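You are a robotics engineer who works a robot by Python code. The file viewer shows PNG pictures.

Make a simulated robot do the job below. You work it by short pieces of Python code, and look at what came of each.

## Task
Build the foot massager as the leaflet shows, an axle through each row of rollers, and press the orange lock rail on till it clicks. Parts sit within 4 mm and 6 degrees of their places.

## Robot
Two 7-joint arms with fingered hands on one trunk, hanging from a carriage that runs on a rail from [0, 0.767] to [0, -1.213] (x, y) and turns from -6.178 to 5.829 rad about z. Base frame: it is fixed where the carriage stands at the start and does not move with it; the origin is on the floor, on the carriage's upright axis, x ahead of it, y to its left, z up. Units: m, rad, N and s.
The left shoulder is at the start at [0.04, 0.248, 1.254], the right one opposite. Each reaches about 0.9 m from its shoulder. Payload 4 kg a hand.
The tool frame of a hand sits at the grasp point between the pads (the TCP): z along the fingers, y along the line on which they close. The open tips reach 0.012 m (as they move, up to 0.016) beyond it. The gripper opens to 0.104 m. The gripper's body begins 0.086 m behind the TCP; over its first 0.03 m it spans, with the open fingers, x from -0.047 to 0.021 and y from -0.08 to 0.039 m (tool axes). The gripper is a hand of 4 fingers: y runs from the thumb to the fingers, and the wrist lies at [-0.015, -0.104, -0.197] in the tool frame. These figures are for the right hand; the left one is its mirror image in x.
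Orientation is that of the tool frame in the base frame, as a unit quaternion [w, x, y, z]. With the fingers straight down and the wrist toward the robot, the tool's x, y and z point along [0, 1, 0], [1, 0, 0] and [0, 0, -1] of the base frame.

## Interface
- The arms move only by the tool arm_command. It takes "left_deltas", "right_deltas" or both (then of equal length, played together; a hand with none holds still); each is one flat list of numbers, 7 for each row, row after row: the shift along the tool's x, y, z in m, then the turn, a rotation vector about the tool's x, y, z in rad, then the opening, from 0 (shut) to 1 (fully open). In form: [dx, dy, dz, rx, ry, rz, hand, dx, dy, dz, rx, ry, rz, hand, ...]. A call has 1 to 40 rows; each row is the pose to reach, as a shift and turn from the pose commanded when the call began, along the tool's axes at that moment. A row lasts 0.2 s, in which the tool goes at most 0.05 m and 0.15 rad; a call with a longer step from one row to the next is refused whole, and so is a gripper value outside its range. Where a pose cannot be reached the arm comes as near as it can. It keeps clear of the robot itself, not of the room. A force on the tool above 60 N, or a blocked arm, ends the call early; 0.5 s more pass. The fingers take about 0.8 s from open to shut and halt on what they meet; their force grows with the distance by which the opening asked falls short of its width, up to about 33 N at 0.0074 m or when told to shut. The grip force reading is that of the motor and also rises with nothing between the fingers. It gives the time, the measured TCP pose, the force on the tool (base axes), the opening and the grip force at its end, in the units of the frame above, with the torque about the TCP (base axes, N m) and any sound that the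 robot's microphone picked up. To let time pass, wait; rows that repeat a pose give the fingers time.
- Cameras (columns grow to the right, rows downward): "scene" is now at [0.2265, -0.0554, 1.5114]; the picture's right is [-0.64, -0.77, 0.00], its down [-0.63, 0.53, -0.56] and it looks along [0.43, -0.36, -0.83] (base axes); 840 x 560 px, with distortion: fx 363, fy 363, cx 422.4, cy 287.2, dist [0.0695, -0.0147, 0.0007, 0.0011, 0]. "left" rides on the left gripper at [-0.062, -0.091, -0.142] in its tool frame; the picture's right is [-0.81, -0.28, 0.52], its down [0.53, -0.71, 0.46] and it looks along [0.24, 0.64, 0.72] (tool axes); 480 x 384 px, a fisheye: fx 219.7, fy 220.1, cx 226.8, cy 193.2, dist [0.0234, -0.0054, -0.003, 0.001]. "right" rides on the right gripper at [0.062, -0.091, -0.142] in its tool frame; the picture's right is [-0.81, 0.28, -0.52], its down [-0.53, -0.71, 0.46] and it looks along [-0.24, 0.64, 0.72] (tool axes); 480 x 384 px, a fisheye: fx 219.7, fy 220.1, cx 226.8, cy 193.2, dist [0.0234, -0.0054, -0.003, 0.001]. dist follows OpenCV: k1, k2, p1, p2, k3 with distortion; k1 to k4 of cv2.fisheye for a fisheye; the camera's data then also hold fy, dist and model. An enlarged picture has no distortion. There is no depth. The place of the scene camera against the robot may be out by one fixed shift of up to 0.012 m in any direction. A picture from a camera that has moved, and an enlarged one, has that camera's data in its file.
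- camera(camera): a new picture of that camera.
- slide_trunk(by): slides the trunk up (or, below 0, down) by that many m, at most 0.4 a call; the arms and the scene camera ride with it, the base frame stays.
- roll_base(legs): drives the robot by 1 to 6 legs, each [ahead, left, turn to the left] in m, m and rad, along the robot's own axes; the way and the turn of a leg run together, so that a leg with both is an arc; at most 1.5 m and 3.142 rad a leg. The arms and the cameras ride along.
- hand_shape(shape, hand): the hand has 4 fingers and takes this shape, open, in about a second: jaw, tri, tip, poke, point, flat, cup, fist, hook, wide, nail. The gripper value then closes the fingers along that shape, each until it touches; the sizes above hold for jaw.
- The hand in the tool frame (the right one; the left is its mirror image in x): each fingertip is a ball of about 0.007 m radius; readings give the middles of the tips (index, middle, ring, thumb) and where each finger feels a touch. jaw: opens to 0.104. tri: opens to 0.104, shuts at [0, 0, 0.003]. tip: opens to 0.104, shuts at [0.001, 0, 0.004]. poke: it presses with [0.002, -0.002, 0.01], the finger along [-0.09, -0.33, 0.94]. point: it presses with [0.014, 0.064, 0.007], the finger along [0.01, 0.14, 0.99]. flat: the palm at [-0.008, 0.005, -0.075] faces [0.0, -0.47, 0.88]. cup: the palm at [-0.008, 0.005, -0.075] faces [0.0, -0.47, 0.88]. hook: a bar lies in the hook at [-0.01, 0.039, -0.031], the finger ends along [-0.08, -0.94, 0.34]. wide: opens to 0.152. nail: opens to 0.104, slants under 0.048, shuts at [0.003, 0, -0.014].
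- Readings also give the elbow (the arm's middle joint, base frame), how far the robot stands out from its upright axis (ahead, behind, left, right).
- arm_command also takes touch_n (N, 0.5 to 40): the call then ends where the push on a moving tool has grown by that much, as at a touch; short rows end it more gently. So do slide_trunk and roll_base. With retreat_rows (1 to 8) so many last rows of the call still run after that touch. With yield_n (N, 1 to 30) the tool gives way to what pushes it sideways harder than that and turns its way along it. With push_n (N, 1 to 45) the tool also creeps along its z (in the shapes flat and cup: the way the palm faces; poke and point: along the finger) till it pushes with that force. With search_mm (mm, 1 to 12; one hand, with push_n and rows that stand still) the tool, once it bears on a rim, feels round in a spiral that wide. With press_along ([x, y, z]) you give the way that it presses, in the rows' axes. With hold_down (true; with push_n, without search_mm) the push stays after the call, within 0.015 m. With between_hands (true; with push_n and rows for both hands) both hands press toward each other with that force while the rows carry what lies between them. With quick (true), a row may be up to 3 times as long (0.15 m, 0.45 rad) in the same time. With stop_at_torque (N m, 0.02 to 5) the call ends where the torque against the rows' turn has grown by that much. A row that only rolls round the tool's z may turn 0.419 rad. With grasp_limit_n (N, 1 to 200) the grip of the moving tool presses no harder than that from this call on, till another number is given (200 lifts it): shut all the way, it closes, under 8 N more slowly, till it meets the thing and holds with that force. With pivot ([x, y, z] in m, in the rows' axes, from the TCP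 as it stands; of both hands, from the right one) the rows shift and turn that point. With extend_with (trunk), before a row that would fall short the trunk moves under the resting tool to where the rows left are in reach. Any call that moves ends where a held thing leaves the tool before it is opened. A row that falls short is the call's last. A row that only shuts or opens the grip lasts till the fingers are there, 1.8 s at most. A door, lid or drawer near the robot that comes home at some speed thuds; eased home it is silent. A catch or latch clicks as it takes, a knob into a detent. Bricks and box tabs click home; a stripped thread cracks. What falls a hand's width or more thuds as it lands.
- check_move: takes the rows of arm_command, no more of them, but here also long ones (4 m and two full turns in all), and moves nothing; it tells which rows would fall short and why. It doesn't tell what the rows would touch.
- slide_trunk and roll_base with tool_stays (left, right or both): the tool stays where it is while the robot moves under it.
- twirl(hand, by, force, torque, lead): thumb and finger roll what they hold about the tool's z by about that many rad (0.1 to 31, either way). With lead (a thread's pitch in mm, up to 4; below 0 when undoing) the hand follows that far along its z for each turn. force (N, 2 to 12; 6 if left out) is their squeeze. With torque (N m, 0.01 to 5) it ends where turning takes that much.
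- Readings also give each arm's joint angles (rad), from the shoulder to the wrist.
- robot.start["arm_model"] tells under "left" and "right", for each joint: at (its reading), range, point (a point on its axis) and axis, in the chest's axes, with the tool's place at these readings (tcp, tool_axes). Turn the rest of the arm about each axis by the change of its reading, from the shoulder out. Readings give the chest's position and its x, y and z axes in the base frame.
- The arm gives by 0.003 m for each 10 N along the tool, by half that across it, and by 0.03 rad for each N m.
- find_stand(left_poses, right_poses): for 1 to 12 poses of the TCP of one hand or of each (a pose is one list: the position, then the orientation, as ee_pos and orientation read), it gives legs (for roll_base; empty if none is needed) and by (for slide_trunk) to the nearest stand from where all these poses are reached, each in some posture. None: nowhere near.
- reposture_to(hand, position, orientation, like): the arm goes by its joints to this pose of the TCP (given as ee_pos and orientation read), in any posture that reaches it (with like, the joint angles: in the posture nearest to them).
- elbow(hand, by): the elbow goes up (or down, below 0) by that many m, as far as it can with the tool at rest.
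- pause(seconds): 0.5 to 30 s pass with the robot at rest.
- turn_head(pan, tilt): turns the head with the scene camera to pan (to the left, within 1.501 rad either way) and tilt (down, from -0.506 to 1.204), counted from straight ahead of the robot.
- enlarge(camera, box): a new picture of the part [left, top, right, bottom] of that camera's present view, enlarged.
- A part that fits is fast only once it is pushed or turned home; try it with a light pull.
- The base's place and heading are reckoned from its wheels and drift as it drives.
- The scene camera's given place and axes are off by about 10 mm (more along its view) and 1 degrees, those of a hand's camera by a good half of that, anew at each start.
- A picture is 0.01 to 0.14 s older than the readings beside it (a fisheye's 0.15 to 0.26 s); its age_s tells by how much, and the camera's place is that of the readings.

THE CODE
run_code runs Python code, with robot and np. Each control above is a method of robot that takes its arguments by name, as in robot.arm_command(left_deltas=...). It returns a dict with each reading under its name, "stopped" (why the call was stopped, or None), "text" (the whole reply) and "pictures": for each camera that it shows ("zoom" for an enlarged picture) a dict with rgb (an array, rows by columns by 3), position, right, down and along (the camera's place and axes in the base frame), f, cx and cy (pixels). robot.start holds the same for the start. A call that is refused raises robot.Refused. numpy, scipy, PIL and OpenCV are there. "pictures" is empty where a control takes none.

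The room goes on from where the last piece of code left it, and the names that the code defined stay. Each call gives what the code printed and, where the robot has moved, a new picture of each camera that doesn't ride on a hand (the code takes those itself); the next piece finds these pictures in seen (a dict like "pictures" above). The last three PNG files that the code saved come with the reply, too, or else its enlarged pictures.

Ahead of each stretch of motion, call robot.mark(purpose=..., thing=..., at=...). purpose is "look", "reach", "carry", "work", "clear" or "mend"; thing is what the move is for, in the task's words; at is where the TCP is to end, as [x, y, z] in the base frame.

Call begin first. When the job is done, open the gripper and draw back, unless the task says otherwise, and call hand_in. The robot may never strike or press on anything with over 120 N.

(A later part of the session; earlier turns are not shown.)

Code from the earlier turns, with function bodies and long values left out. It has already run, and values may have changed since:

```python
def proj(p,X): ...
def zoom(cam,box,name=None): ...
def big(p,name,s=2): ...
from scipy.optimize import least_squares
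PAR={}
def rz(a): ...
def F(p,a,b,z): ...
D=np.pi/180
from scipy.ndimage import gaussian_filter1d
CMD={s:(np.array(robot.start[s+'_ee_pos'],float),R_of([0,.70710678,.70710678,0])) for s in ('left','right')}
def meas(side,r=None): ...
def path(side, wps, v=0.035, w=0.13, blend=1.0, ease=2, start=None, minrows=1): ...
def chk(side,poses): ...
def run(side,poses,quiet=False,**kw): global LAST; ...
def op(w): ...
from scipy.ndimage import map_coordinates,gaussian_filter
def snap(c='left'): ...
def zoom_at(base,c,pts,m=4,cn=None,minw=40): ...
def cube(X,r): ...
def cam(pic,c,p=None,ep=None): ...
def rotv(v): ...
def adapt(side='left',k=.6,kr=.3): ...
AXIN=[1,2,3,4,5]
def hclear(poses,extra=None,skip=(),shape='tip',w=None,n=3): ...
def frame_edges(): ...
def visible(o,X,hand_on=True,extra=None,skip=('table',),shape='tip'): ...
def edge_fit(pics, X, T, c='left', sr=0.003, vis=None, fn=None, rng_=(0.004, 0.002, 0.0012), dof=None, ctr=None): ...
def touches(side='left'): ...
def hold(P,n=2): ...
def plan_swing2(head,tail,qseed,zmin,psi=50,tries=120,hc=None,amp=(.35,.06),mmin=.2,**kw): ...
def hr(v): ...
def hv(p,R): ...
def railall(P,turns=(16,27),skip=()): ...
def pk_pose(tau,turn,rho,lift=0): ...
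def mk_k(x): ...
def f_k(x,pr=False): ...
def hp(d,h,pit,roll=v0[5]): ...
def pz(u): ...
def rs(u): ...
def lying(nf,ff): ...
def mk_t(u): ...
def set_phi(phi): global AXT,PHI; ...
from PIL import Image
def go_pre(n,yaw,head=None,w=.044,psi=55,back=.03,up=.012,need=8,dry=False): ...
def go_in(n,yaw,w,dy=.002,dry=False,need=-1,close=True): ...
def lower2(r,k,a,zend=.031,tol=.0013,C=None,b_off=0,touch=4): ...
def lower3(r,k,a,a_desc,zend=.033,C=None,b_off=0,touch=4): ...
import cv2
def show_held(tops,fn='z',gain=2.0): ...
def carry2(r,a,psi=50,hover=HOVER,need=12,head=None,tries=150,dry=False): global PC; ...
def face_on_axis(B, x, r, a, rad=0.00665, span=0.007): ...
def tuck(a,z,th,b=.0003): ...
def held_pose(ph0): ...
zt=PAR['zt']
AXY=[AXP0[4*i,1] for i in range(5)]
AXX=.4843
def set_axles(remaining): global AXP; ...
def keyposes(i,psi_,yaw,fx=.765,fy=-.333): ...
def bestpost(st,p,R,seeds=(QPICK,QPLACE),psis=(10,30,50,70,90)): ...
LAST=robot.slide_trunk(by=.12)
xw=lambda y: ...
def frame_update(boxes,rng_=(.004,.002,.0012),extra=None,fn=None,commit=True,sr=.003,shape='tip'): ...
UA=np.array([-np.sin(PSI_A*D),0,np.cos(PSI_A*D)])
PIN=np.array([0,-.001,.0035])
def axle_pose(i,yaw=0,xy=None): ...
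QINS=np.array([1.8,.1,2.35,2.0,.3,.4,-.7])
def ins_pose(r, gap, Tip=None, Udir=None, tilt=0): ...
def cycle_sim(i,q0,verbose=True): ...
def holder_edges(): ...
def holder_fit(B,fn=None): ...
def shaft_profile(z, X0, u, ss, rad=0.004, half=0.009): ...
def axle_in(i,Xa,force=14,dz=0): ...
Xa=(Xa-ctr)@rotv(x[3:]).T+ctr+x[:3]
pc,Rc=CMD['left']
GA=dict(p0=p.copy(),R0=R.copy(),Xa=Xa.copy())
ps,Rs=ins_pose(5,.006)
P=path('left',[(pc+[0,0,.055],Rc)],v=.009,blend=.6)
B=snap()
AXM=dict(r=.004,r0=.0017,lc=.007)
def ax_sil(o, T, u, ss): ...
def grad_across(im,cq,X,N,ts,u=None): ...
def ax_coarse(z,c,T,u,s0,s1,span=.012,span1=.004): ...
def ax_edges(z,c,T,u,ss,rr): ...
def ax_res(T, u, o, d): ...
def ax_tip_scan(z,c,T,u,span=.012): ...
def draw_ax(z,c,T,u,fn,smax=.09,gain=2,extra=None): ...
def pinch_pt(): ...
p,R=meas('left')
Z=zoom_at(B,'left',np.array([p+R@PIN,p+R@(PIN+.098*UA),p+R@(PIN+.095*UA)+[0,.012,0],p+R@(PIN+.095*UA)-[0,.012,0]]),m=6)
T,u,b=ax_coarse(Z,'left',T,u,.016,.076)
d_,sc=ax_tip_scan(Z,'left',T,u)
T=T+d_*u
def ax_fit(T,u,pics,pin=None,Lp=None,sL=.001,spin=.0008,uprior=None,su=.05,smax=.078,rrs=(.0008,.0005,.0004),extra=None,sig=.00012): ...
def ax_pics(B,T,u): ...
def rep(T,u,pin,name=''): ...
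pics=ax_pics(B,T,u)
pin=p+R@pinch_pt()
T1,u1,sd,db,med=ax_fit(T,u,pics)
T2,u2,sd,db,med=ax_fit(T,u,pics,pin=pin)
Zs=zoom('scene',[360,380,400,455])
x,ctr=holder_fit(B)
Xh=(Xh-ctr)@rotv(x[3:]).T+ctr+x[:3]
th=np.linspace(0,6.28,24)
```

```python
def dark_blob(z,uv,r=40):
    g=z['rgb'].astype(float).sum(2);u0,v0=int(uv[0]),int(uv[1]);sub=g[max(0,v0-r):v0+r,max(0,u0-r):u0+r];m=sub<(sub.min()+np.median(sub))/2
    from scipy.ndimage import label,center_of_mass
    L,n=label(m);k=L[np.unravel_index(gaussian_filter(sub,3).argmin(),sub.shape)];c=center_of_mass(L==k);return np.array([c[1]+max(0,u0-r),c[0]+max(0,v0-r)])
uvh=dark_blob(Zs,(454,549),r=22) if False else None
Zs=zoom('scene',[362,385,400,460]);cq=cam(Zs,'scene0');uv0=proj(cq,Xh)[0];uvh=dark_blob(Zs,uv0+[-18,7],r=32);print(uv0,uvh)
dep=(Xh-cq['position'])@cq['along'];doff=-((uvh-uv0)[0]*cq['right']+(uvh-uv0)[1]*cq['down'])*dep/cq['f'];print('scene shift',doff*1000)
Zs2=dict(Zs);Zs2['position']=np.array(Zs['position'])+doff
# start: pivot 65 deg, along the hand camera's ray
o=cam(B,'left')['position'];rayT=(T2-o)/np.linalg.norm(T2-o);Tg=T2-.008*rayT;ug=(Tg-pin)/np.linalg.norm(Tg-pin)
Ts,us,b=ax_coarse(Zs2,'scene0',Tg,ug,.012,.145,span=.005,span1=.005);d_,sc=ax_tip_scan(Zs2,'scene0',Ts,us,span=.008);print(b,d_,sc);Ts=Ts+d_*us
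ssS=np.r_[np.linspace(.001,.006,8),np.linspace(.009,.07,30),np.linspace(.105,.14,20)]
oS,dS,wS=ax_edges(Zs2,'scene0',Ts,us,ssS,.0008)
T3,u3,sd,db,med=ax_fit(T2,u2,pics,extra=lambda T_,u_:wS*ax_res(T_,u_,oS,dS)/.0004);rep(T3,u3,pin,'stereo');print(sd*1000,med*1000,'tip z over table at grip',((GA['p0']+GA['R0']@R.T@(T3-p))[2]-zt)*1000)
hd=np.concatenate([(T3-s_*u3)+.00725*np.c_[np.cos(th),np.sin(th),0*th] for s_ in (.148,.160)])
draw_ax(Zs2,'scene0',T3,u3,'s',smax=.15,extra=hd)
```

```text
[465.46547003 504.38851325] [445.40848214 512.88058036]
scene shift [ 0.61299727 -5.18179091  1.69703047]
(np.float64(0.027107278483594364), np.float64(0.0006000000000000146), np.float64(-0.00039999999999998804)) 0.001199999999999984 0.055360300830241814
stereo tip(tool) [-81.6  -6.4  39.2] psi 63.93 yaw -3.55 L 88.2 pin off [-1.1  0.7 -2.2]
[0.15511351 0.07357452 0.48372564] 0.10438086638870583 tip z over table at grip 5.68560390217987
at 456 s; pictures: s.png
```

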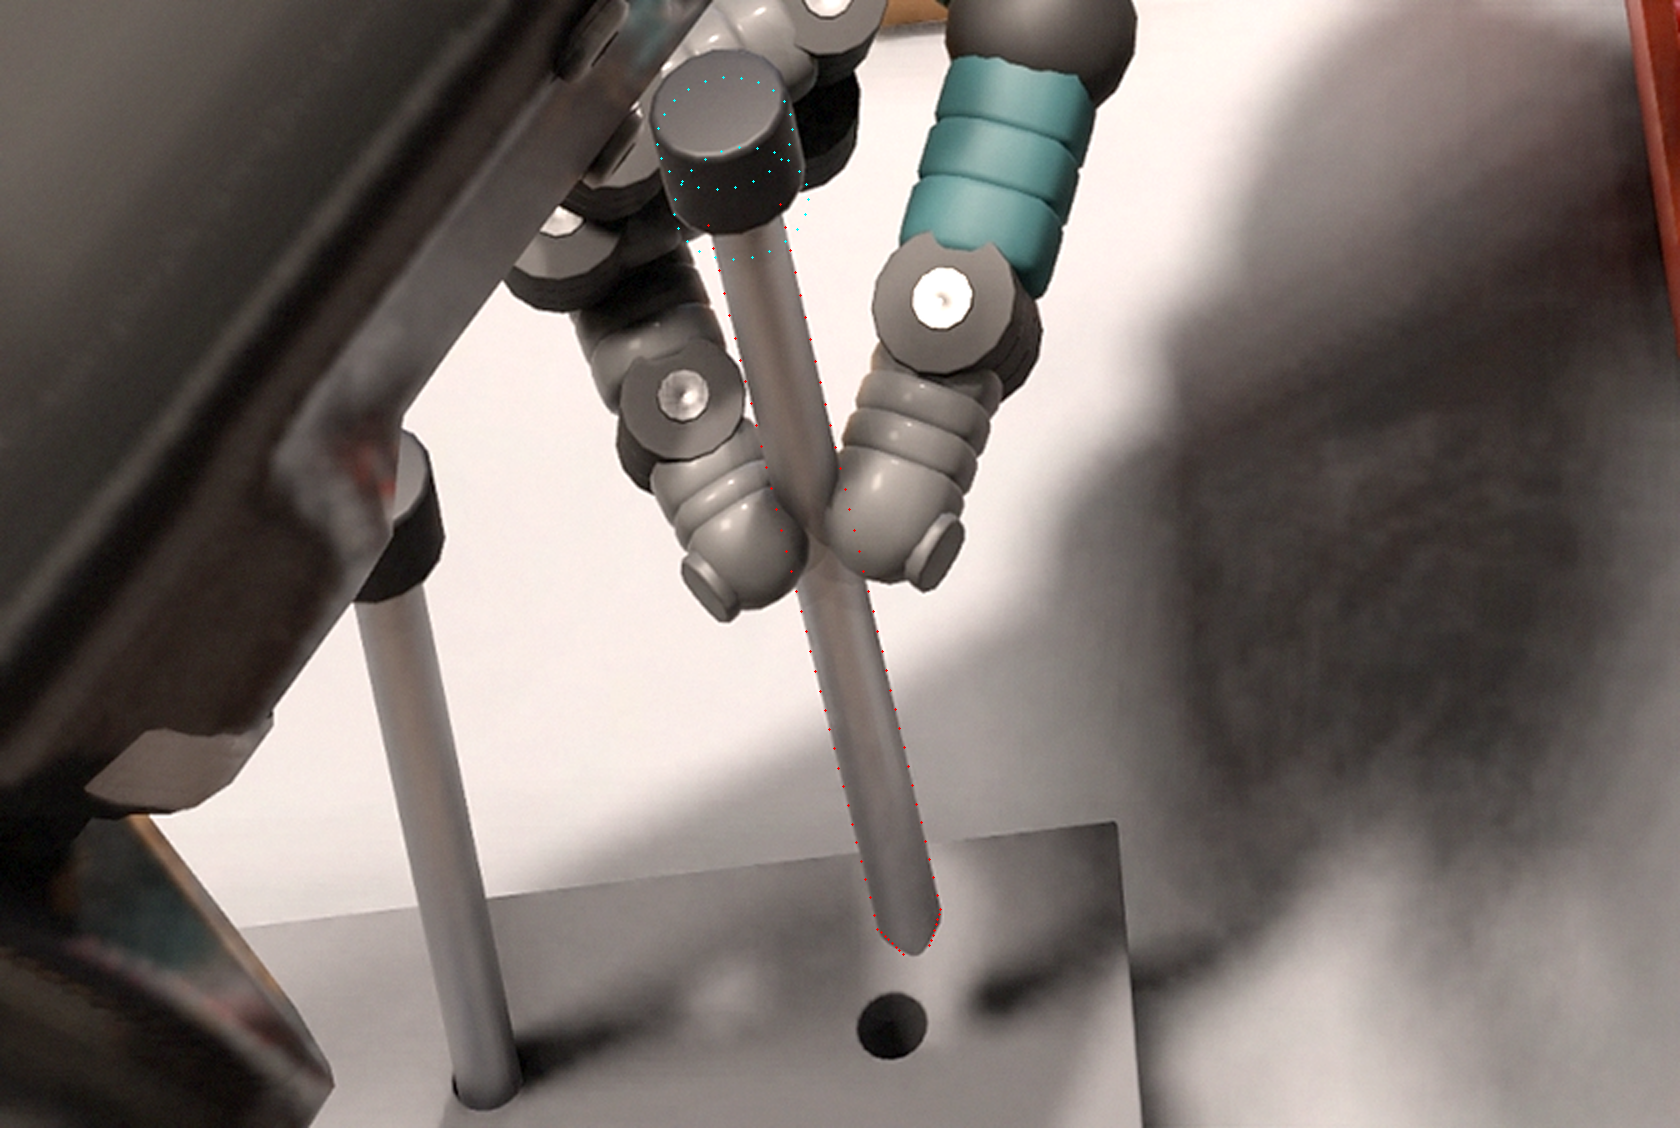

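```python
pt=pinch_pt();Tt=R.T@(T3-p);HA=dict(T=Tt,U=(Tt-pt)/np.linalg.norm(Tt-pt),L=float(np.linalg.norm(Tt-pt)));print(HA)
def axsp(): return np.array([[*(HA['T']-s_*HA['U']),.004] for s_ in np.r_[np.arange(.002,.07,.008),np.arange(.108,.146,.008)]]+[[*(HA['T']-.154*HA['U']),.009]])
AXIN.remove(5);set_axles([0,1,2,3])
def ax_carry(r,gap=.007,psi=55,dry=False,tilt=0):
    global PC
    pc,Rc=CMD['left'];ps,Rs=ins_pose(r,gap,HA['T'],HA['U'],tilt)
    head=[(pc+[.004,0,.008],Rc,None,.6)];tail=[(ps+[-.001,0,.035],Rs),(ps,Rs,None,.45)]
    PC=plan_swing2(head,tail,QINS,zt+.10,psi=psi,tries=60,hc=(18,1,5,dict(extra=axsp(),w=.012)))
    c=hclear(PC,extra=axsp(),w=.012,n=4);c2=hclear(PC[:-5],extra=axsp(),w=.012,n=2);t=chk('left',PC).split('\n')[0];print(c,c2,t)
    if dry or 'every' not in t or c[0][0]<4 or c2[0][0]<12: return False
    robot.mark(purpose='carry',thing=f'axle to row {r}',at=ps.tolist())
    return run('left',hold(PC,2))
ok=ax_carry(5)
B=snap();big(B,'l');p,R=meas('left');print(LAST['left_fingertips'])
Z=zoom_at(B,'left',np.array([p+R@(HA['T']-.03*HA['U']),p+R@(HA['T']+.02*HA['U'])]),m=20);Image.fromarray(np.clip(255*(Z['rgb']/255.*1.5)**.8,0,255).astype(np.uint8)).resize((900,900),Image.LANCZOS).save('z.png')
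```

```text
{'T': array([-0.08161211, -0.00639838,  0.03915027]), 'U': array([-0.90863524, -0.05435561,  0.41403801]), 'L': 0.08827757098666847}
plan 0.93 [0. 0. 0. 0. 0. 0. 0. 0. 0. 0.] 17 rows psi 55 {'e': np.float64(0.0001), 'm': 0.24, 'c': 0.124, 'q': array([ 1.78, -0.03,  2.33,  2.05,  0.52,  0.47, -0.79]), 'el': array([ 0.27, -0.62,  1.2 ]), 'dq': 0.1}
[(5, 'nearwall', 16, 25), (17, 'base', 16, 25), (17, 'holder', 15, 39), (19, 'r51', 16, 25)] [(21, 'ax4', 0, 1), (22, 'holder', 0, 25)] every row is in reach
t460.1 stop=None pos=[ 0.5984 -0.4232  0.7851] err=[1.  0.2 0.1] rerr=[ 0.1  0.1 -0.1] F=[-0.5, 0.2, -1.7] w=0.0025 g=13.8 q=[1.799, 0.0, 2.349, 2.047, 0.445, 0.454, -0.731] el=[0.2798, -0.6167, 1.2108] chest=[-0.0005, -0.266, 1.158]
    ['left_touch: [[-0.0027, 0.0023, 0.0038], -, -, [-0.0014, -0.0059, 0.0023]]', "left joints allow a turn about the tool's z of: [6.283, -3.84]"]
[[-0.0014, 0.0057, 0.0038], [0.0092, -0.0044, -0.0582], [0.0252, -0.0037, -0.0662], [-0.0002, -0.0107, 0.0017]]
at 460 s; pictures: scene, l.png, z.png
```

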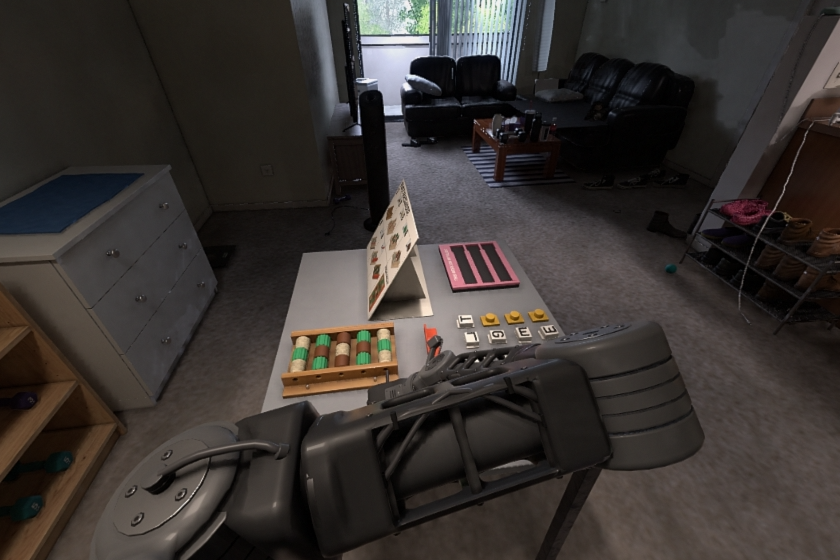

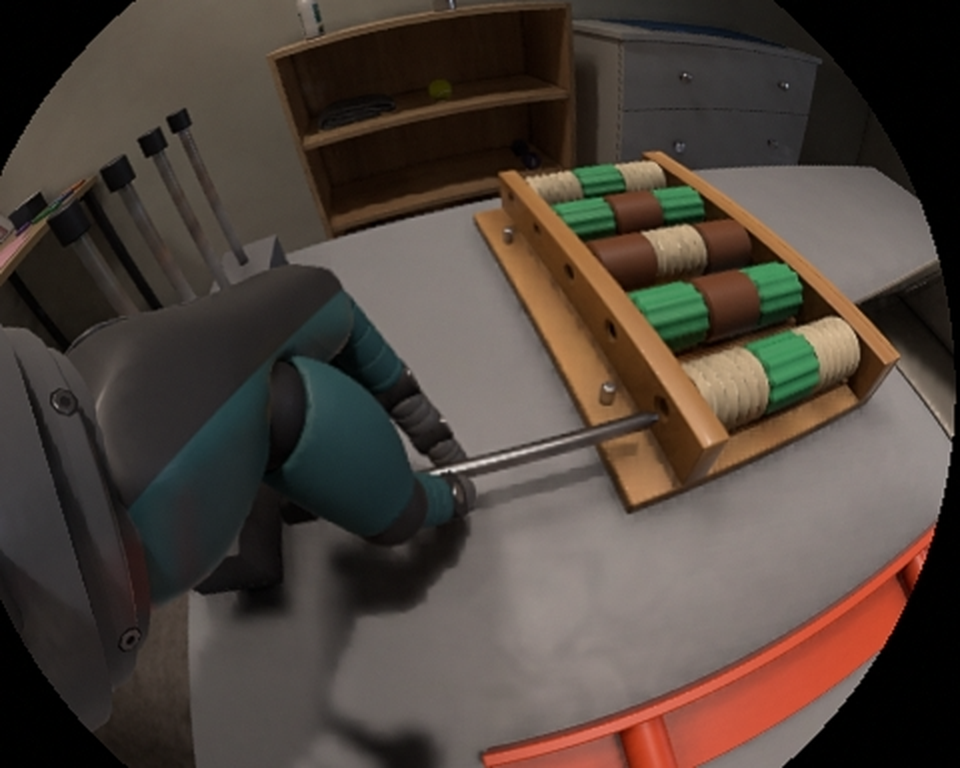

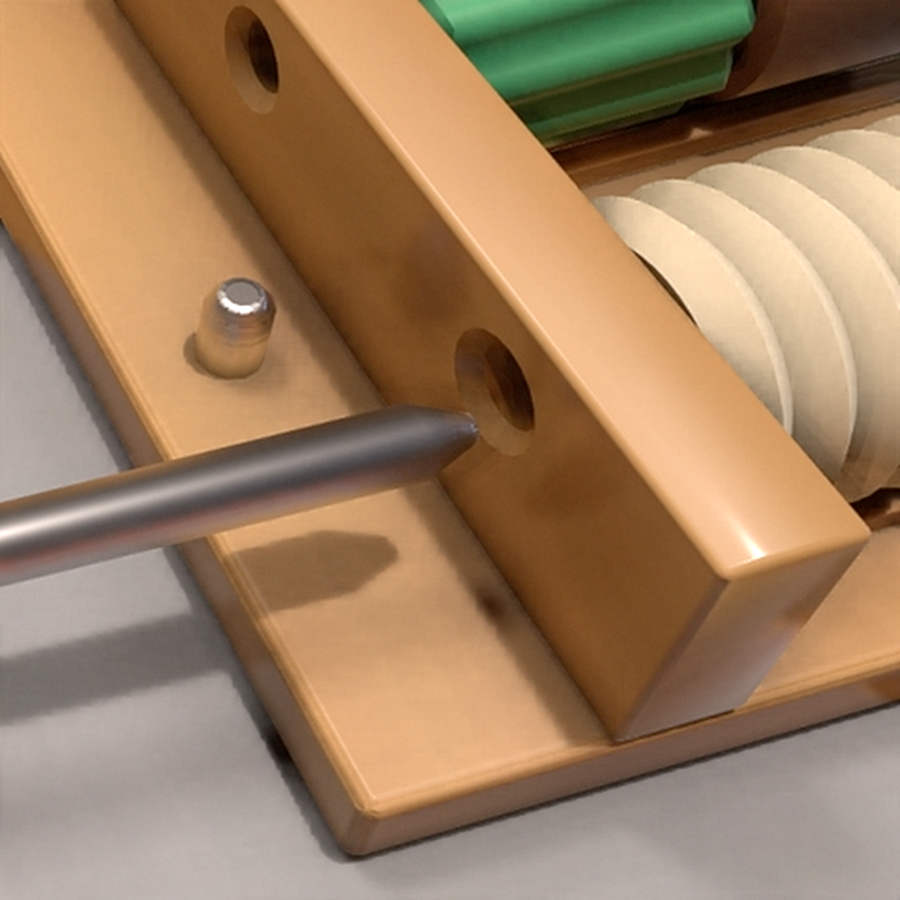

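```python
for i in range(3): PAR[f'id_t{i}']=0.;PAR[f'id_r{i}']=0.
def fixcam(z,c,x,ctr):
    q=cam(z,c);Ri=rotv(x[3:]).T;q['position']=Ri@(q['position']-ctr-x[:3])+ctr
    for k in ('right','down','along'): q[k]=Ri@q[k]
    return q
def tofr(X): return rz(PAR['fyaw']).T@(X-F(PAR,0,0,0))
def hand_view(r,extra=None,fn=None):
    # frame fit in the hand camera; returns base picture and the correction
    B=snap();Xh=F(PAR,-.0741,(3-r)*PAR['P'],.03);X,T=frame_edges();uv=proj(cam(B,'left'),X);ok=(uv[:,0]>170)&(uv[:,0]<480)&(uv[:,1]>0)&(uv[:,1]<384);lo=np.maximum(uv[ok].min(0)-8,0);hi=np.minimum(uv[ok].max(0)+8,[480,384]);m=(lo+hi)/2
    pics=[zoom('left',[*lo,*hi]),zoom_at(B,'left',cube(Xh,.035),m=0),zoom('left',[lo[0],lo[1],m[0]+20,m[1]+20]),zoom('left',[m[0]-20,m[1]-20,hi[0],hi[1]])]
    vis=visible(cam(B,'left')['position'],X,extra=extra);x,sd,n,med,ctr=edge_fit(pics,X,T,vis=vis,ctr=Xh,fn=fn,rng_=(.004,.002,.0012),dof=[.01,.01,.004,.004,.004,.02])
    print('hand: frame at',(x[:3]*1000).round(1),'turn',(x[3:]/D).round(2),'sd',(sd[:3]*1000).round(1),n,round(med*1000,2));return B,x,ctr
def scene_view(r,fn=None):
    S=snap('scene');Xh=F(PAR,-.0741,(3-r)*PAR['P'],.03);X,T=frame_edges();z=zoom_at(S,'scene',X,m=4,cn='scene0');vis=visible(cam(S,'scene0')['position'],X,hand_on=False)
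    x,sd,n,med,ctr=edge_fit([z],X,T,c='scene0',vis=vis,ctr=Xh,fn=fn,rng_=(.01,.006,.003,.002,.0012),dof=[.01,.01,.004,.01,.01,.02])
    print('scene: frame at',(x[:3]*1000).round(1),'turn',(x[3:]/D).round(2),'sd',(sd[:3]*1000).round(1),n,round(med*1000,2));return S,x,ctr
def ax_rays(q,T,u,s1,span=.006,span1=.003,tspan=.005):
    T,u,b=ax_coarse(q,'id',T,u,.011,s1,span=span,span1=span1);d_,sc=ax_tip_scan(q,'id',T,u,span=tspan);T=T+d_*u
    ss=np.r_[np.linspace(.001,.006,8),np.linspace(.009,s1,40)];o=np.array(q['position'])
    for rr in (.0007,.0004):
        _,d,w=ax_edges(q,'id',T,u,ss,rr);v=T-o;n=np.cross(u,v);n/=np.linalg.norm(n)
        f=lambda x:np.r_[w*(ax_res(T+x[0]*n+x[1]*u,(u+x[2]*n)/np.hypot(1,x[2]),o,d)-x[3])/.0001,x[1]/.002,x[3]/.0003]
        x=least_squares(f,np.zeros(4),loss='soft_l1',x_scale=[.001,.001,.01,.0001]).x;T=T+x[0]*n+x[1]*u;u=(u+x[2]*n)/np.hypot(1,x[2])
    n=np.cross(u,T-o);return dict(o=o,d=(T-o)/np.linalg.norm(T-o),n=n/np.linalg.norm(n),T=T,u=u,sc=(round(b[0],3),round(sc,3)))
def ax_solve(views,pin,u0,L,su=.02,sL=.001,spin=.001):
    T0=pin+L*u0;e1=np.cross(u0,[0,1,0.1]);e1/=np.linalg.norm(e1);e2=np.cross(u0,e1)
    def f(x):
        T=T0+x[:3];u=u0+x[3]*e1+x[4]*e2;u/=np.linalg.norm(u);r=[[x[3]/su,x[4]/.06]];v=pin-T;l=-v@u;r+=[(v+l*u)/spin,[(l-L)/sL]]
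        for w,s in views:
            g=T-w['o'];r+=[(g-(g@w['d'])*w['d'])/s,[(T-.05*u-w['o'])@w['n']/s]]
        return np.concatenate(r)
    x=least_squares(f,np.zeros(5),x_scale=[.001]*3+[.01]*2).x;u=u0+x[3]*e1+x[4]*e2;return T0+x[:3],u/np.linalg.norm(u)
def show_fr(T,u,r,name):
    l=tofr(T)-[-PAR['G']-PAR['Tn'],(3-r)*PAR['P'],PAR['Hh']];v=rz(PAR['fyaw']).T@u;print(name,'tip from hole (a,b,z)',(l*1000).round(1),'yaw',round(np.degrees(np.arctan2(v[1],v[0])),2),'rise',round(np.degrees(np.arcsin(v[2])),2));return l,v
def ax_measure(r,scene=True,draw=True):
    p,R=meas('left');B,x,ctr=hand_view(r,extra=axsp());Ri=rotv(x[3:]).T;tf=lambda X:Ri@(X-ctr-x[:3])+ctr
    pin=tf(p+R@(HA['T']-HA['L']*HA['U']));u0=Ri@R@HA['U'];T0=pin+HA['L']*u0
    z=fixcam(zoom_at(B,'left',np.array([p+R@(HA['T']+.008*HA['U']),p+R@(HA['T']-.075*HA['U'])]),m=8),'left',x,ctr);vh=ax_rays(z,T0,u0,.07)
    T,u=ax_solve([(vh,.0002)],pin,u0,HA['L']);out=show_fr(T,u,r,f"hand {vh['sc']}")
    if draw: draw_ax(z,'id',T,u,'z',smax=.075,gain=1.4)
    if scene:
        S,xs,cs=scene_view(r);zs=fixcam(zoom_at(S,'scene',np.array([T+.02*u,T-.06*u]),m=10,cn='scene0'),'scene0',xs,cs);vs=ax_rays(zs,T,u,.04,span=.005,span1=.005)
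        T2,u2=ax_solve([(vh,.0002),(vs,.0004)],pin,u0,HA['L']);out2=show_fr(T2,u2,r,f"both {vs['sc']}")
        if draw: draw_ax(zs,'id',T2,u2,'s',smax=.05,gain=1.4)
        return out,out2,pin
    return out,None,pin
m1,m2,pin=ax_measure(5)
```

```text
hand: frame at [-1.9  1.1  1.6] turn [-0.05 -0.18 -0.11] sd [0.2 0.1 0.3] 707 0.09
hand (np.float64(0.036), np.float64(0.051)) tip from hole (a,b,z) [-3.8 -2.7 -0.8] yaw -1.61 rise -0.22
scene: frame at [-2.1  6.4  3.6] turn [ 0.    1.46 -0.26] sd [0.8 0.2 0.9] 288 0.15
both (np.float64(0.02), np.float64(0.036)) tip from hole (a,b,z) [-4.9 -3.8  1.1] yaw -2.3 rise 0.74
at 460 s; pictures: z.png, s.png
```

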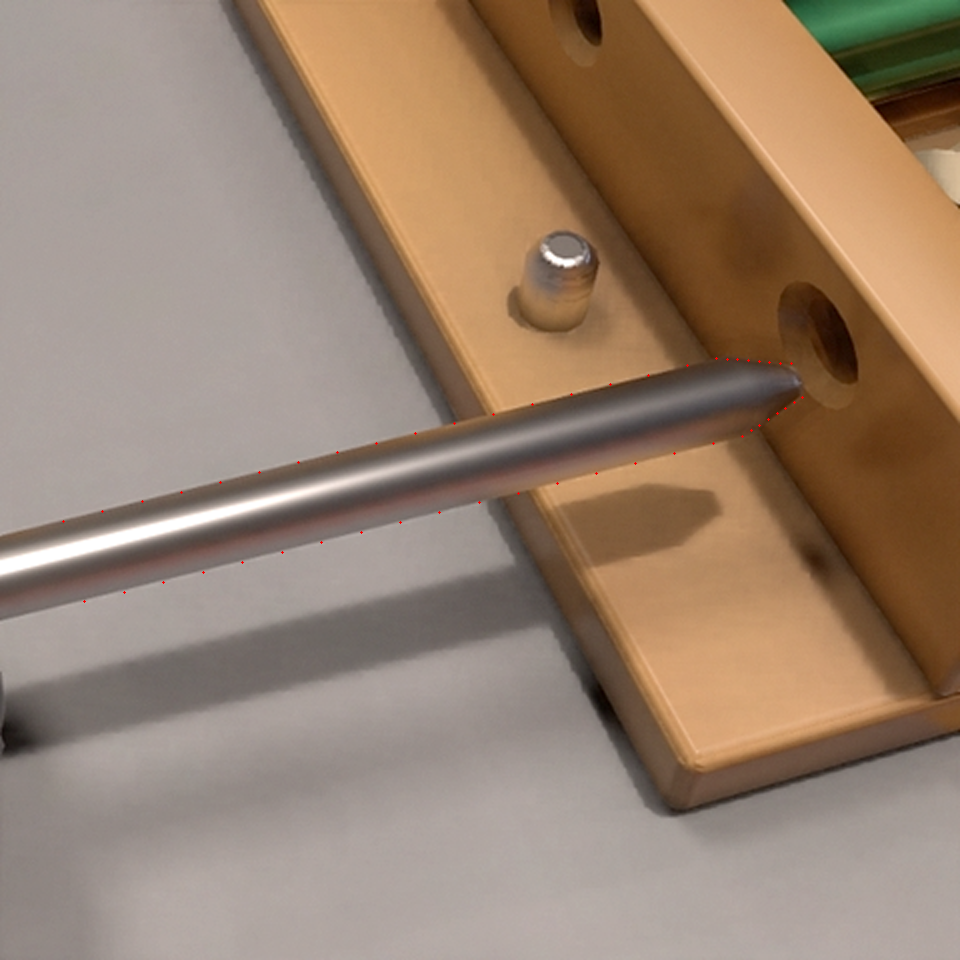

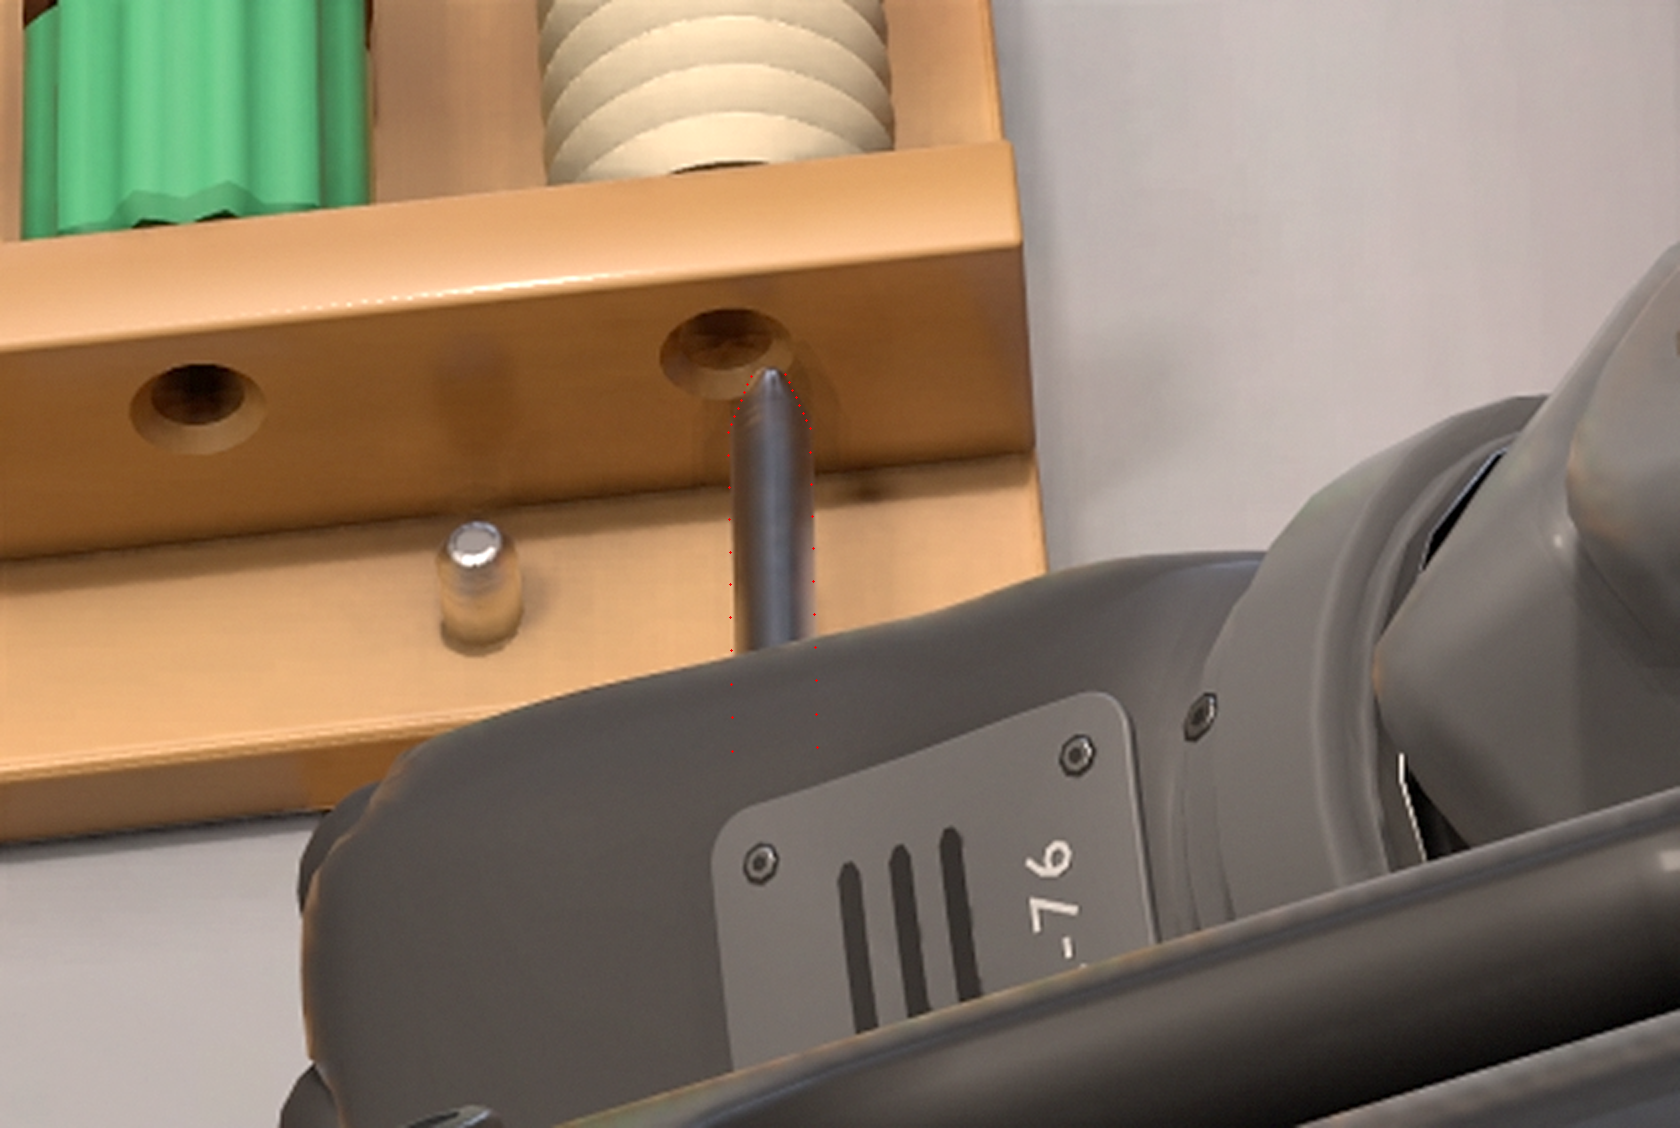

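```python
def ax_insert(r,m,depth=.066,rise=-.3,dz=-.0002,touch=4,v=.005):
    l,vv=m;p,R=meas('left');pc,Rc=CMD['left'];Rz=rz(PAR['fyaw']);u=Rz@vv;want=Rz@np.array([np.cos(rise*D),0,np.sin(rise*D)]);ax=np.cross(u,want);dR=rotv(ax)
    Tc=pc+Rc@(HA['T']-HA['L']*HA['U'])+HA['L']*u   # where the tip is, in commanded terms
    R2=dR@Rc;T0=Tc-Rz@l+[0,0,dz];pose=lambda d:(T0+d*want+dR@(pc-Tc),R2)
    P=path('left',[(*pose(min(l[0]+.002,-.002)),None,.6),(*pose(.012),None,.8),(*pose(depth),None,1)],v=v,w=.03,blend=.6)
    robot.mark(purpose='work',thing=f'axle into row {r}',at=P[-1][0].tolist())
    ok=run('left',hold(P,3),touch_n=touch);print(LAST.get('left_mean force'),LAST['left_torque'],LAST['left_fingertips']);return ok
ok=ax_insert(5,m2)
B,x,ctr=hand_view(5,extra=axsp());big(B,'l');p,R=meas('left')
Z=zoom('left',[190,130,400,300]);Image.fromarray(np.clip(255*(Z['rgb']/255.*1.4)**.8,0,255).astype(np.uint8)).resize((900,900),Image.LANCZOS).save('z.png')
```

```text
t464.5 stop=None pos=[ 0.6679 -0.4212  0.7849] err=[-0.2  1.5 -0.1] rerr=[ 0.2 -0.1 -0.3] F=[-0.6, -0.4, -1.0] w=0.0022 g=14.7 q=[1.756, 0.178, 2.265, 1.841, 0.401, 0.548, -0.787] el=[0.3385, -0.6104, 1.1954] chest=[-0.0005, -0.266, 1.158]
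    ['left_touch: [[-0.0024, 0.0013, 0.0029], -, -, [-0.0008, -0.0067, 0.0023]]', "left joints allow a turn about the tool's z of: [6.283, -3.84]"]
[-0.24, -0.21, -0.85] [0.01, -0.01, -0.03] [[-0.0014, 0.005, 0.0036], [0.0092, -0.0044, -0.0582], [0.0252, -0.0037, -0.0662], [0.0006, -0.0103, 0.002]]
hand: frame at [-1.2  0.5  0.2] turn [ 0.   -0.16 -0.2 ] sd [0.1 0.1 0.3] 611 0.1
at 465 s; pictures: scene, l.png, z.png
```

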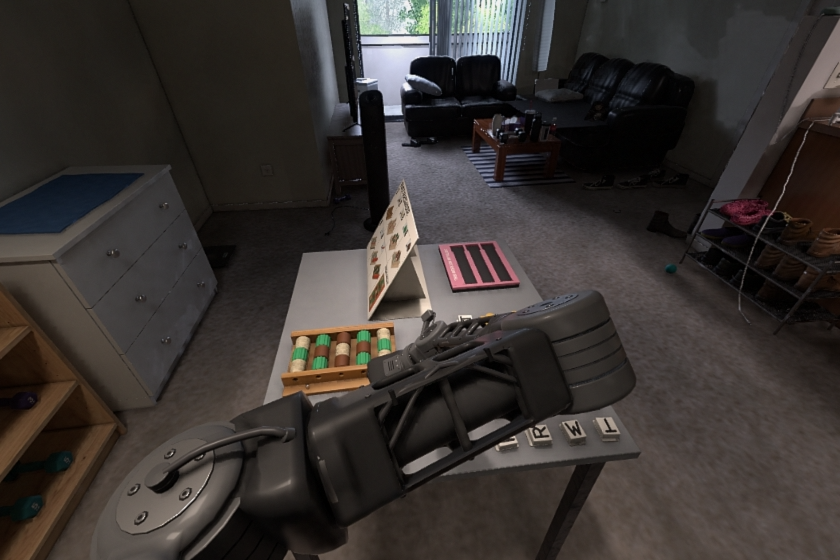

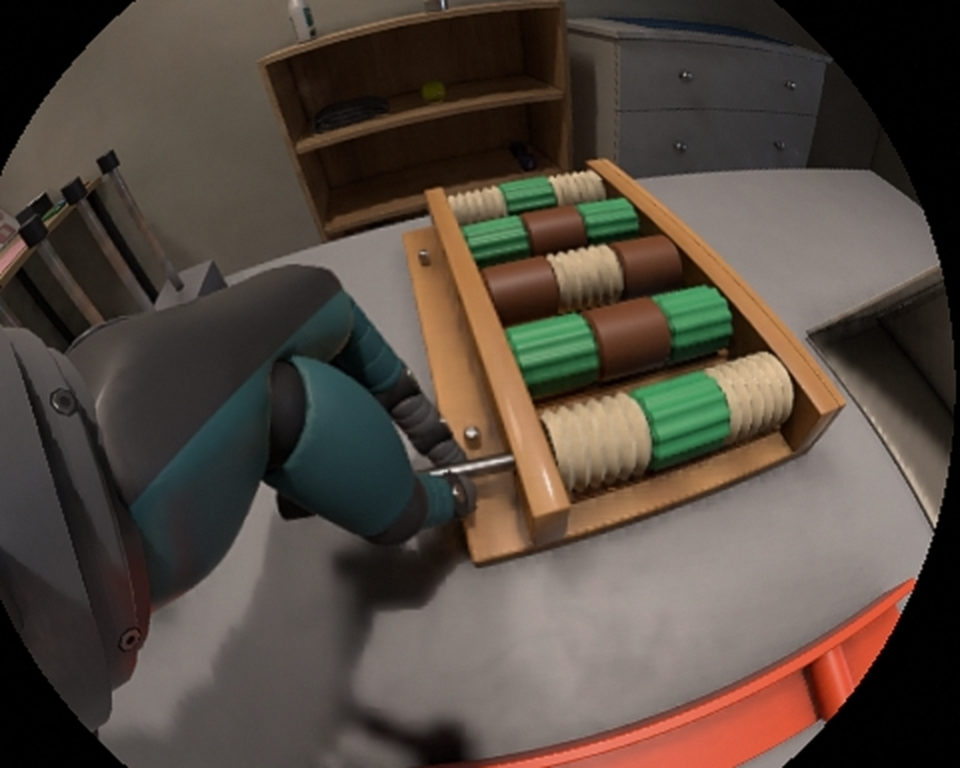

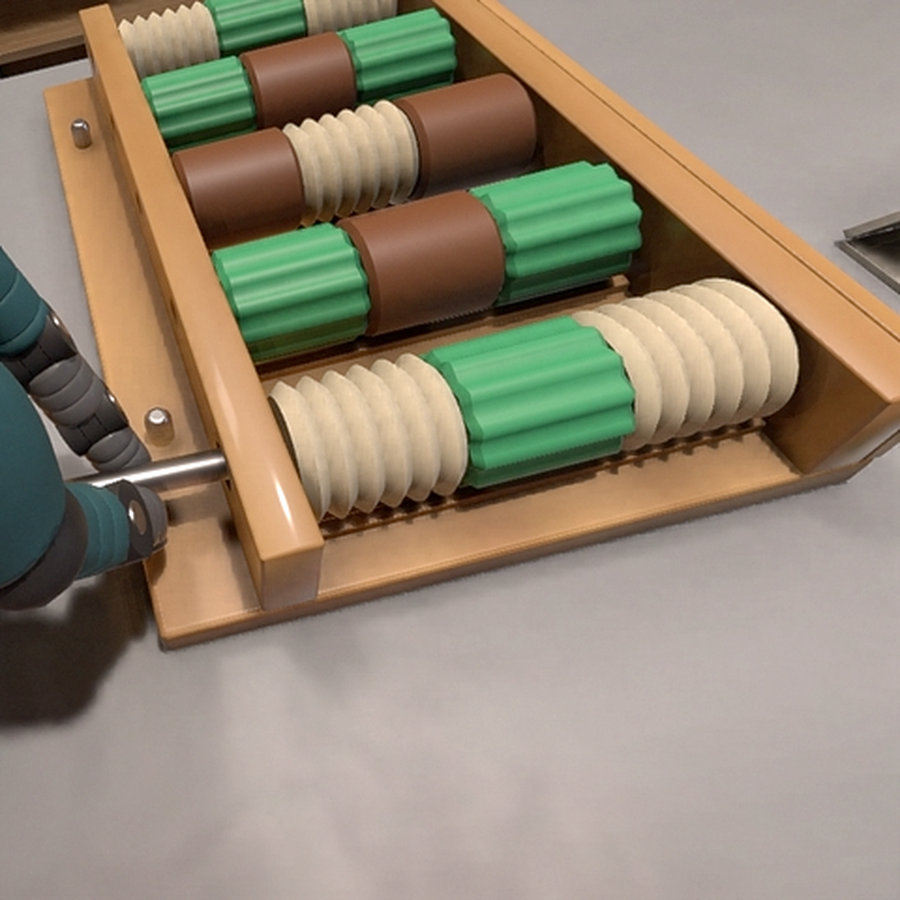

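```python
ea=rz(PAR['fyaw'])[:,0];eb=rz(PAR['fyaw'])[:,1]
def axis_pos(r,x,ctr,Xt=None):
    # a tool point against the row's axis, from the wall's outer face
    p,R=meas('left');X=p+R@(PIN if Xt is None else Xt);X=rotv(x[3:]).T@(X-ctr-x[:3])+ctr;return tofr(X)-[-PAR['G']-PAR['Tn'],(3-r)*PAR['P'],PAR['Hh']]
l=axis_pos(5,x,ctr,pinch_pt());print('pinch',l*1000)
pc,Rc=CMD['left'];d=-.0115-l[0]
p1=pc+d*ea-.5*l[1]*eb
P=path('left',[(p1,Rc)],v=.005,blend=.6)
ok=run('left',hold(P,1),touch_n=4)
B,x,ctr=hand_view(5,extra=axsp());l=axis_pos(5,x,ctr,pinch_pt());print('pinch',l*1000);depth=HA['L']+l[0];print('depth',depth)
if ok:
    pc,Rc=CMD['left'];l0=axis_pos(5,x,ctr,np.array([-.001,-.001,.003]));tgt=np.array([depth-.1555,0,-.0007]);p2=pc+rz(PAR['fyaw'])@(tgt-l0);print(l0*1000,tgt*1000)
    run('left',[(pc,Rc,op(.03))],quiet=True)
    robot.mark(purpose='reach',thing='axle head',at=p2.tolist())
    P=path('left',[(p2,Rc,op(.03))],v=.018,blend=.6)
    ok=run('left',hold(P,1))
    B,x,ctr=hand_view(5);big(B,'l');print('pinch',axis_pos(5,x,ctr,np.array([-.001,-.001,.003]))*1000)
    Z=zoom('left',[190,160,340,290]);Image.fromarray(np.clip(255*(Z['rgb']/255.*1.4)**.8,0,255).astype(np.uint8)).resize((900,900),Image.LANCZOS).save('z.png')
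```

```text
pinch [-23.20242053   0.04397958  -0.2398456 ]
t465.7 stop=None pos=[ 0.6802 -0.4212  0.7824] err=[ 0.4  1.4 -2.6] rerr=[ 0.2 -0.1 -0.3] F=[0.5, 0.4, -1.4] w=0.0022 g=13.8 q=[1.745, 0.204, 2.257, 1.803, 0.394, 0.562, -0.794] el=[0.3456, -0.6056, 1.1924] chest=[-0.0006, -0.266, 1.1579]
    ['left_touch: [[-0.0024, 0.001, 0.0032], -, -, [-0.0004, -0.0053, 0.0017]]', "left joints allow a turn about the tool's z of: [6.283, -3.84]"]
hand: frame at [1.  1.3 0.3] turn [ 0.18 -0.19 -0.08] sd [0.1 0.2 0.4] 597 0.11
pinch [-13.46044146  -0.24676113  -2.78215077]
depth 0.07481712952992213
[-13.71325998   0.88600191  -3.4439141 ] [-80.68287047   0.          -0.7       ]
t468.4 stop=None pos=[ 0.6141 -0.4229  0.7871] err=[ 1.2  1.1 -0.6] rerr=[ 0.2 -0.1 -0.3] F=[-0.2, 0.1, -0.1] w=0.0315 g=0.0 q=[1.798, 0.049, 2.32, 1.991, 0.431, 0.508, -0.74] el=[0.2973, -0.6151, 1.2118] chest=[-0.0005, -0.266, 1.158]
    ["left joints allow a turn about the tool's z of: [6.283, -3.665]"]
hand: frame at [-3.6  1.2  0.2] turn [ 0.06 -0.17 -0.3 ] sd [0.1 0.1 0.3] 689 0.09
pinch [-75.22783329  -0.60671856   1.5855111 ]
at 468 s; pictures: scene, l.png, z.png
```

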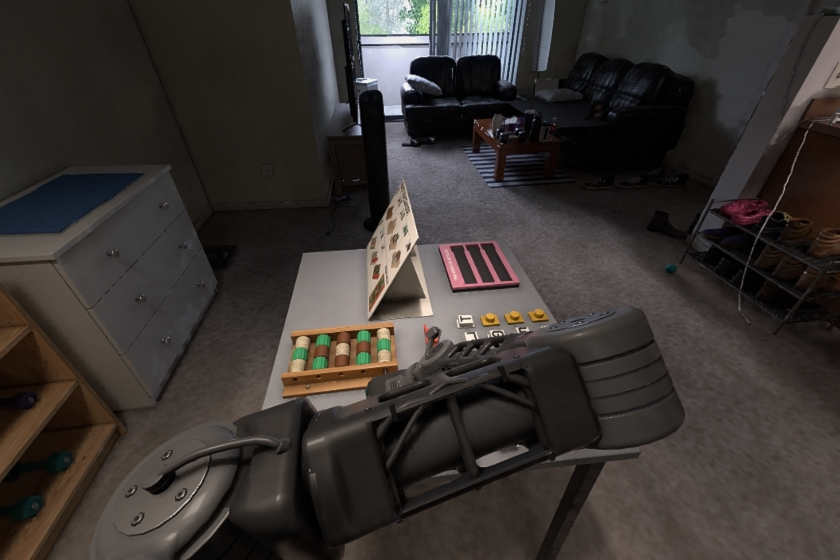

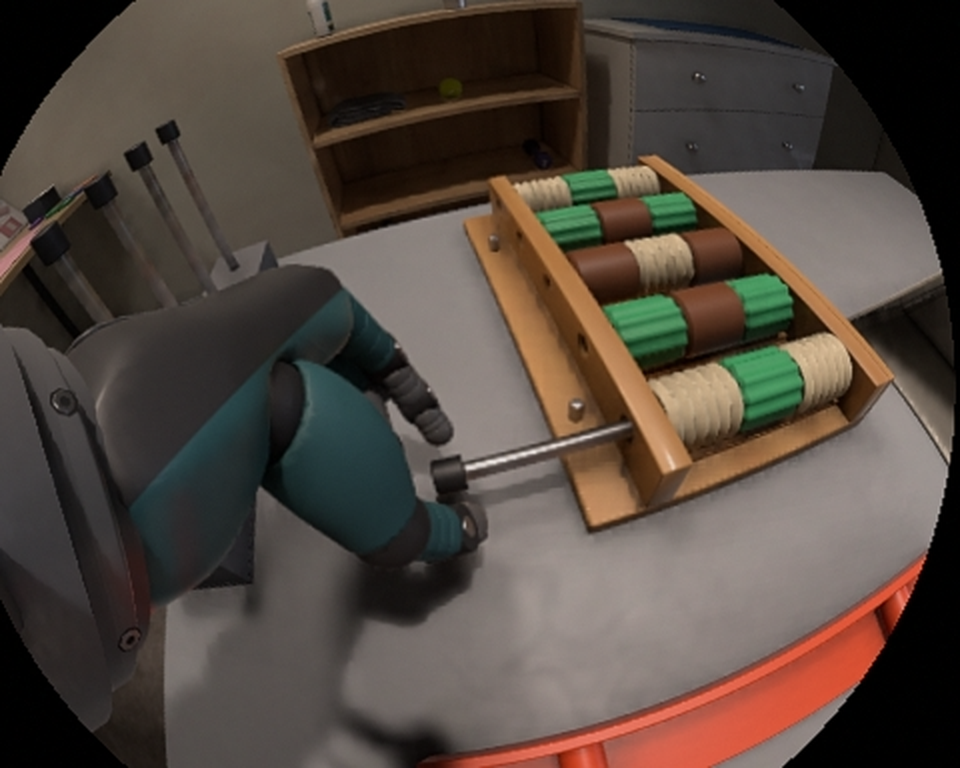

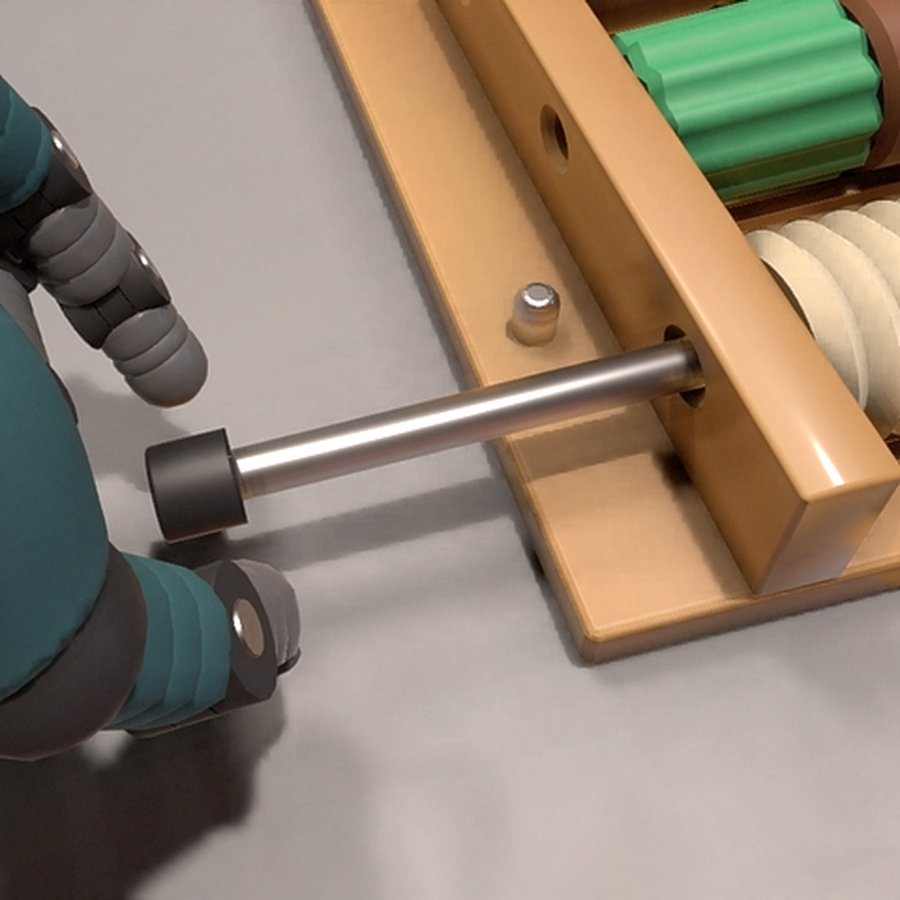

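```python
def head_find(r,B,x,ctr,a0,fn=None,zoff=-.0007):
    # a0: guess for the head's underside from the wall's outer face (negative)
    Rz=rz(PAR['fyaw']);H=F(PAR,-PAR['G']-PAR['Tn'],(3-r)*PAR['P'],PAR['Hh']+zoff);u=Rz[:,0]
    z=fixcam(zoom_at(B,'left',np.array([H+(a0-.02)*u,H+(a0+.02)*u])+x[:3],m=14),'left',x,ctr);o=np.array(z['position']);im=gaussian_filter(np.log(z['rgb'].astype(float).sum(2)+30),.8)
    def pts(a,t,Lh_,rh):
        X=H+a*u;v=X-o;v-=u*(v@u);v/=np.linalg.norm(v);n=np.cross(u,v);X=X+t*n;P=[];N=[]
        for s in np.linspace(.001,Lh_-.0015,8):
            for sg in (1,-1):P.append(X-s*u+sg*rh*n);N.append(sg*n)
        # outline of both ends
        near=-1 if (X-o)@u>0 else 1
        for ang in np.linspace(-1.2,1.2,13):
            P.append(X+rh*(np.sin(ang)*n-np.cos(ang)*v));N.append(u)
            P.append(X-Lh_*u+(rh-.0004)*(np.sin(ang)*n+np.cos(ang)*v*(1 if (X-Lh_*u-o)@u>0 else -1)*(1 if (X-Lh_*u-o)@u<0 else 1)));N.append(-u)
        return np.array(P),np.array(N)
    def score(a,t,Lh_,rh):
        P,N=pts(a,t,Lh_,rh);uo=proj(z,P+.0003*N);ui=proj(z,P-.0003*N);g=map_coordinates(im,[uo[:,1],uo[:,0]],order=1,mode='nearest')-map_coordinates(im,[ui[:,1],ui[:,0]],order=1,mode='nearest');return np.clip(g,-.3,.5).mean()
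    best=max((score(a,t,HD['L'],HD['r']),a,t) for a in a0+np.arange(-.009,.009,.0004) for t in np.arange(-.005,.005,.0004))
    best=max((score(a,t,HD['L'],HD['r']),a,t) for a in best[1]+np.arange(-.0004,.0005,.0001) for t in best[2]+np.arange(-.0004,.0005,.0001))
    if fn:
        I=cv2.resize(np.clip(255*(z['rgb']/255.*1.6)**.8,0,255).astype(np.uint8),None,fx=2,fy=2,interpolation=cv2.INTER_CUBIC)
        for a_,b_ in proj(z,pts(best[1],best[2],HD['L'],HD['r'])[0])*2+.5: cv2.circle(I,(int(round(a_)),int(round(b_))),2,(255,0,0),-1)
        Image.fromarray(I).save(fn+'.png')
    print('head underside at',round(best[1]*1000,1),'across',round(best[2]*1000,1),'score',round(best[0],2));return best[1],best[2],score
HD=dict(L=.012,r=.0072)
a_h,t_h,sc=head_find(5,B,x,ctr,depth-.148,fn='z')
print(max((round(sc(a,t_h,L_,r_),3),round(a*1000,1),L_,r_) for a in a_h+np.arange(-.001,.0011,.0002) for L_ in np.arange(.010,.0141,.0005) for r_ in np.arange(.0066,.0078,.0001)))
```

```text
head underside at -72.4 across 1.0 score 0.34
(np.float64(0.433), np.float64(-71.4), np.float64(0.012500000000000002), np.float64(0.0072000000000000015))
at 468 s; pictures: z.png
```

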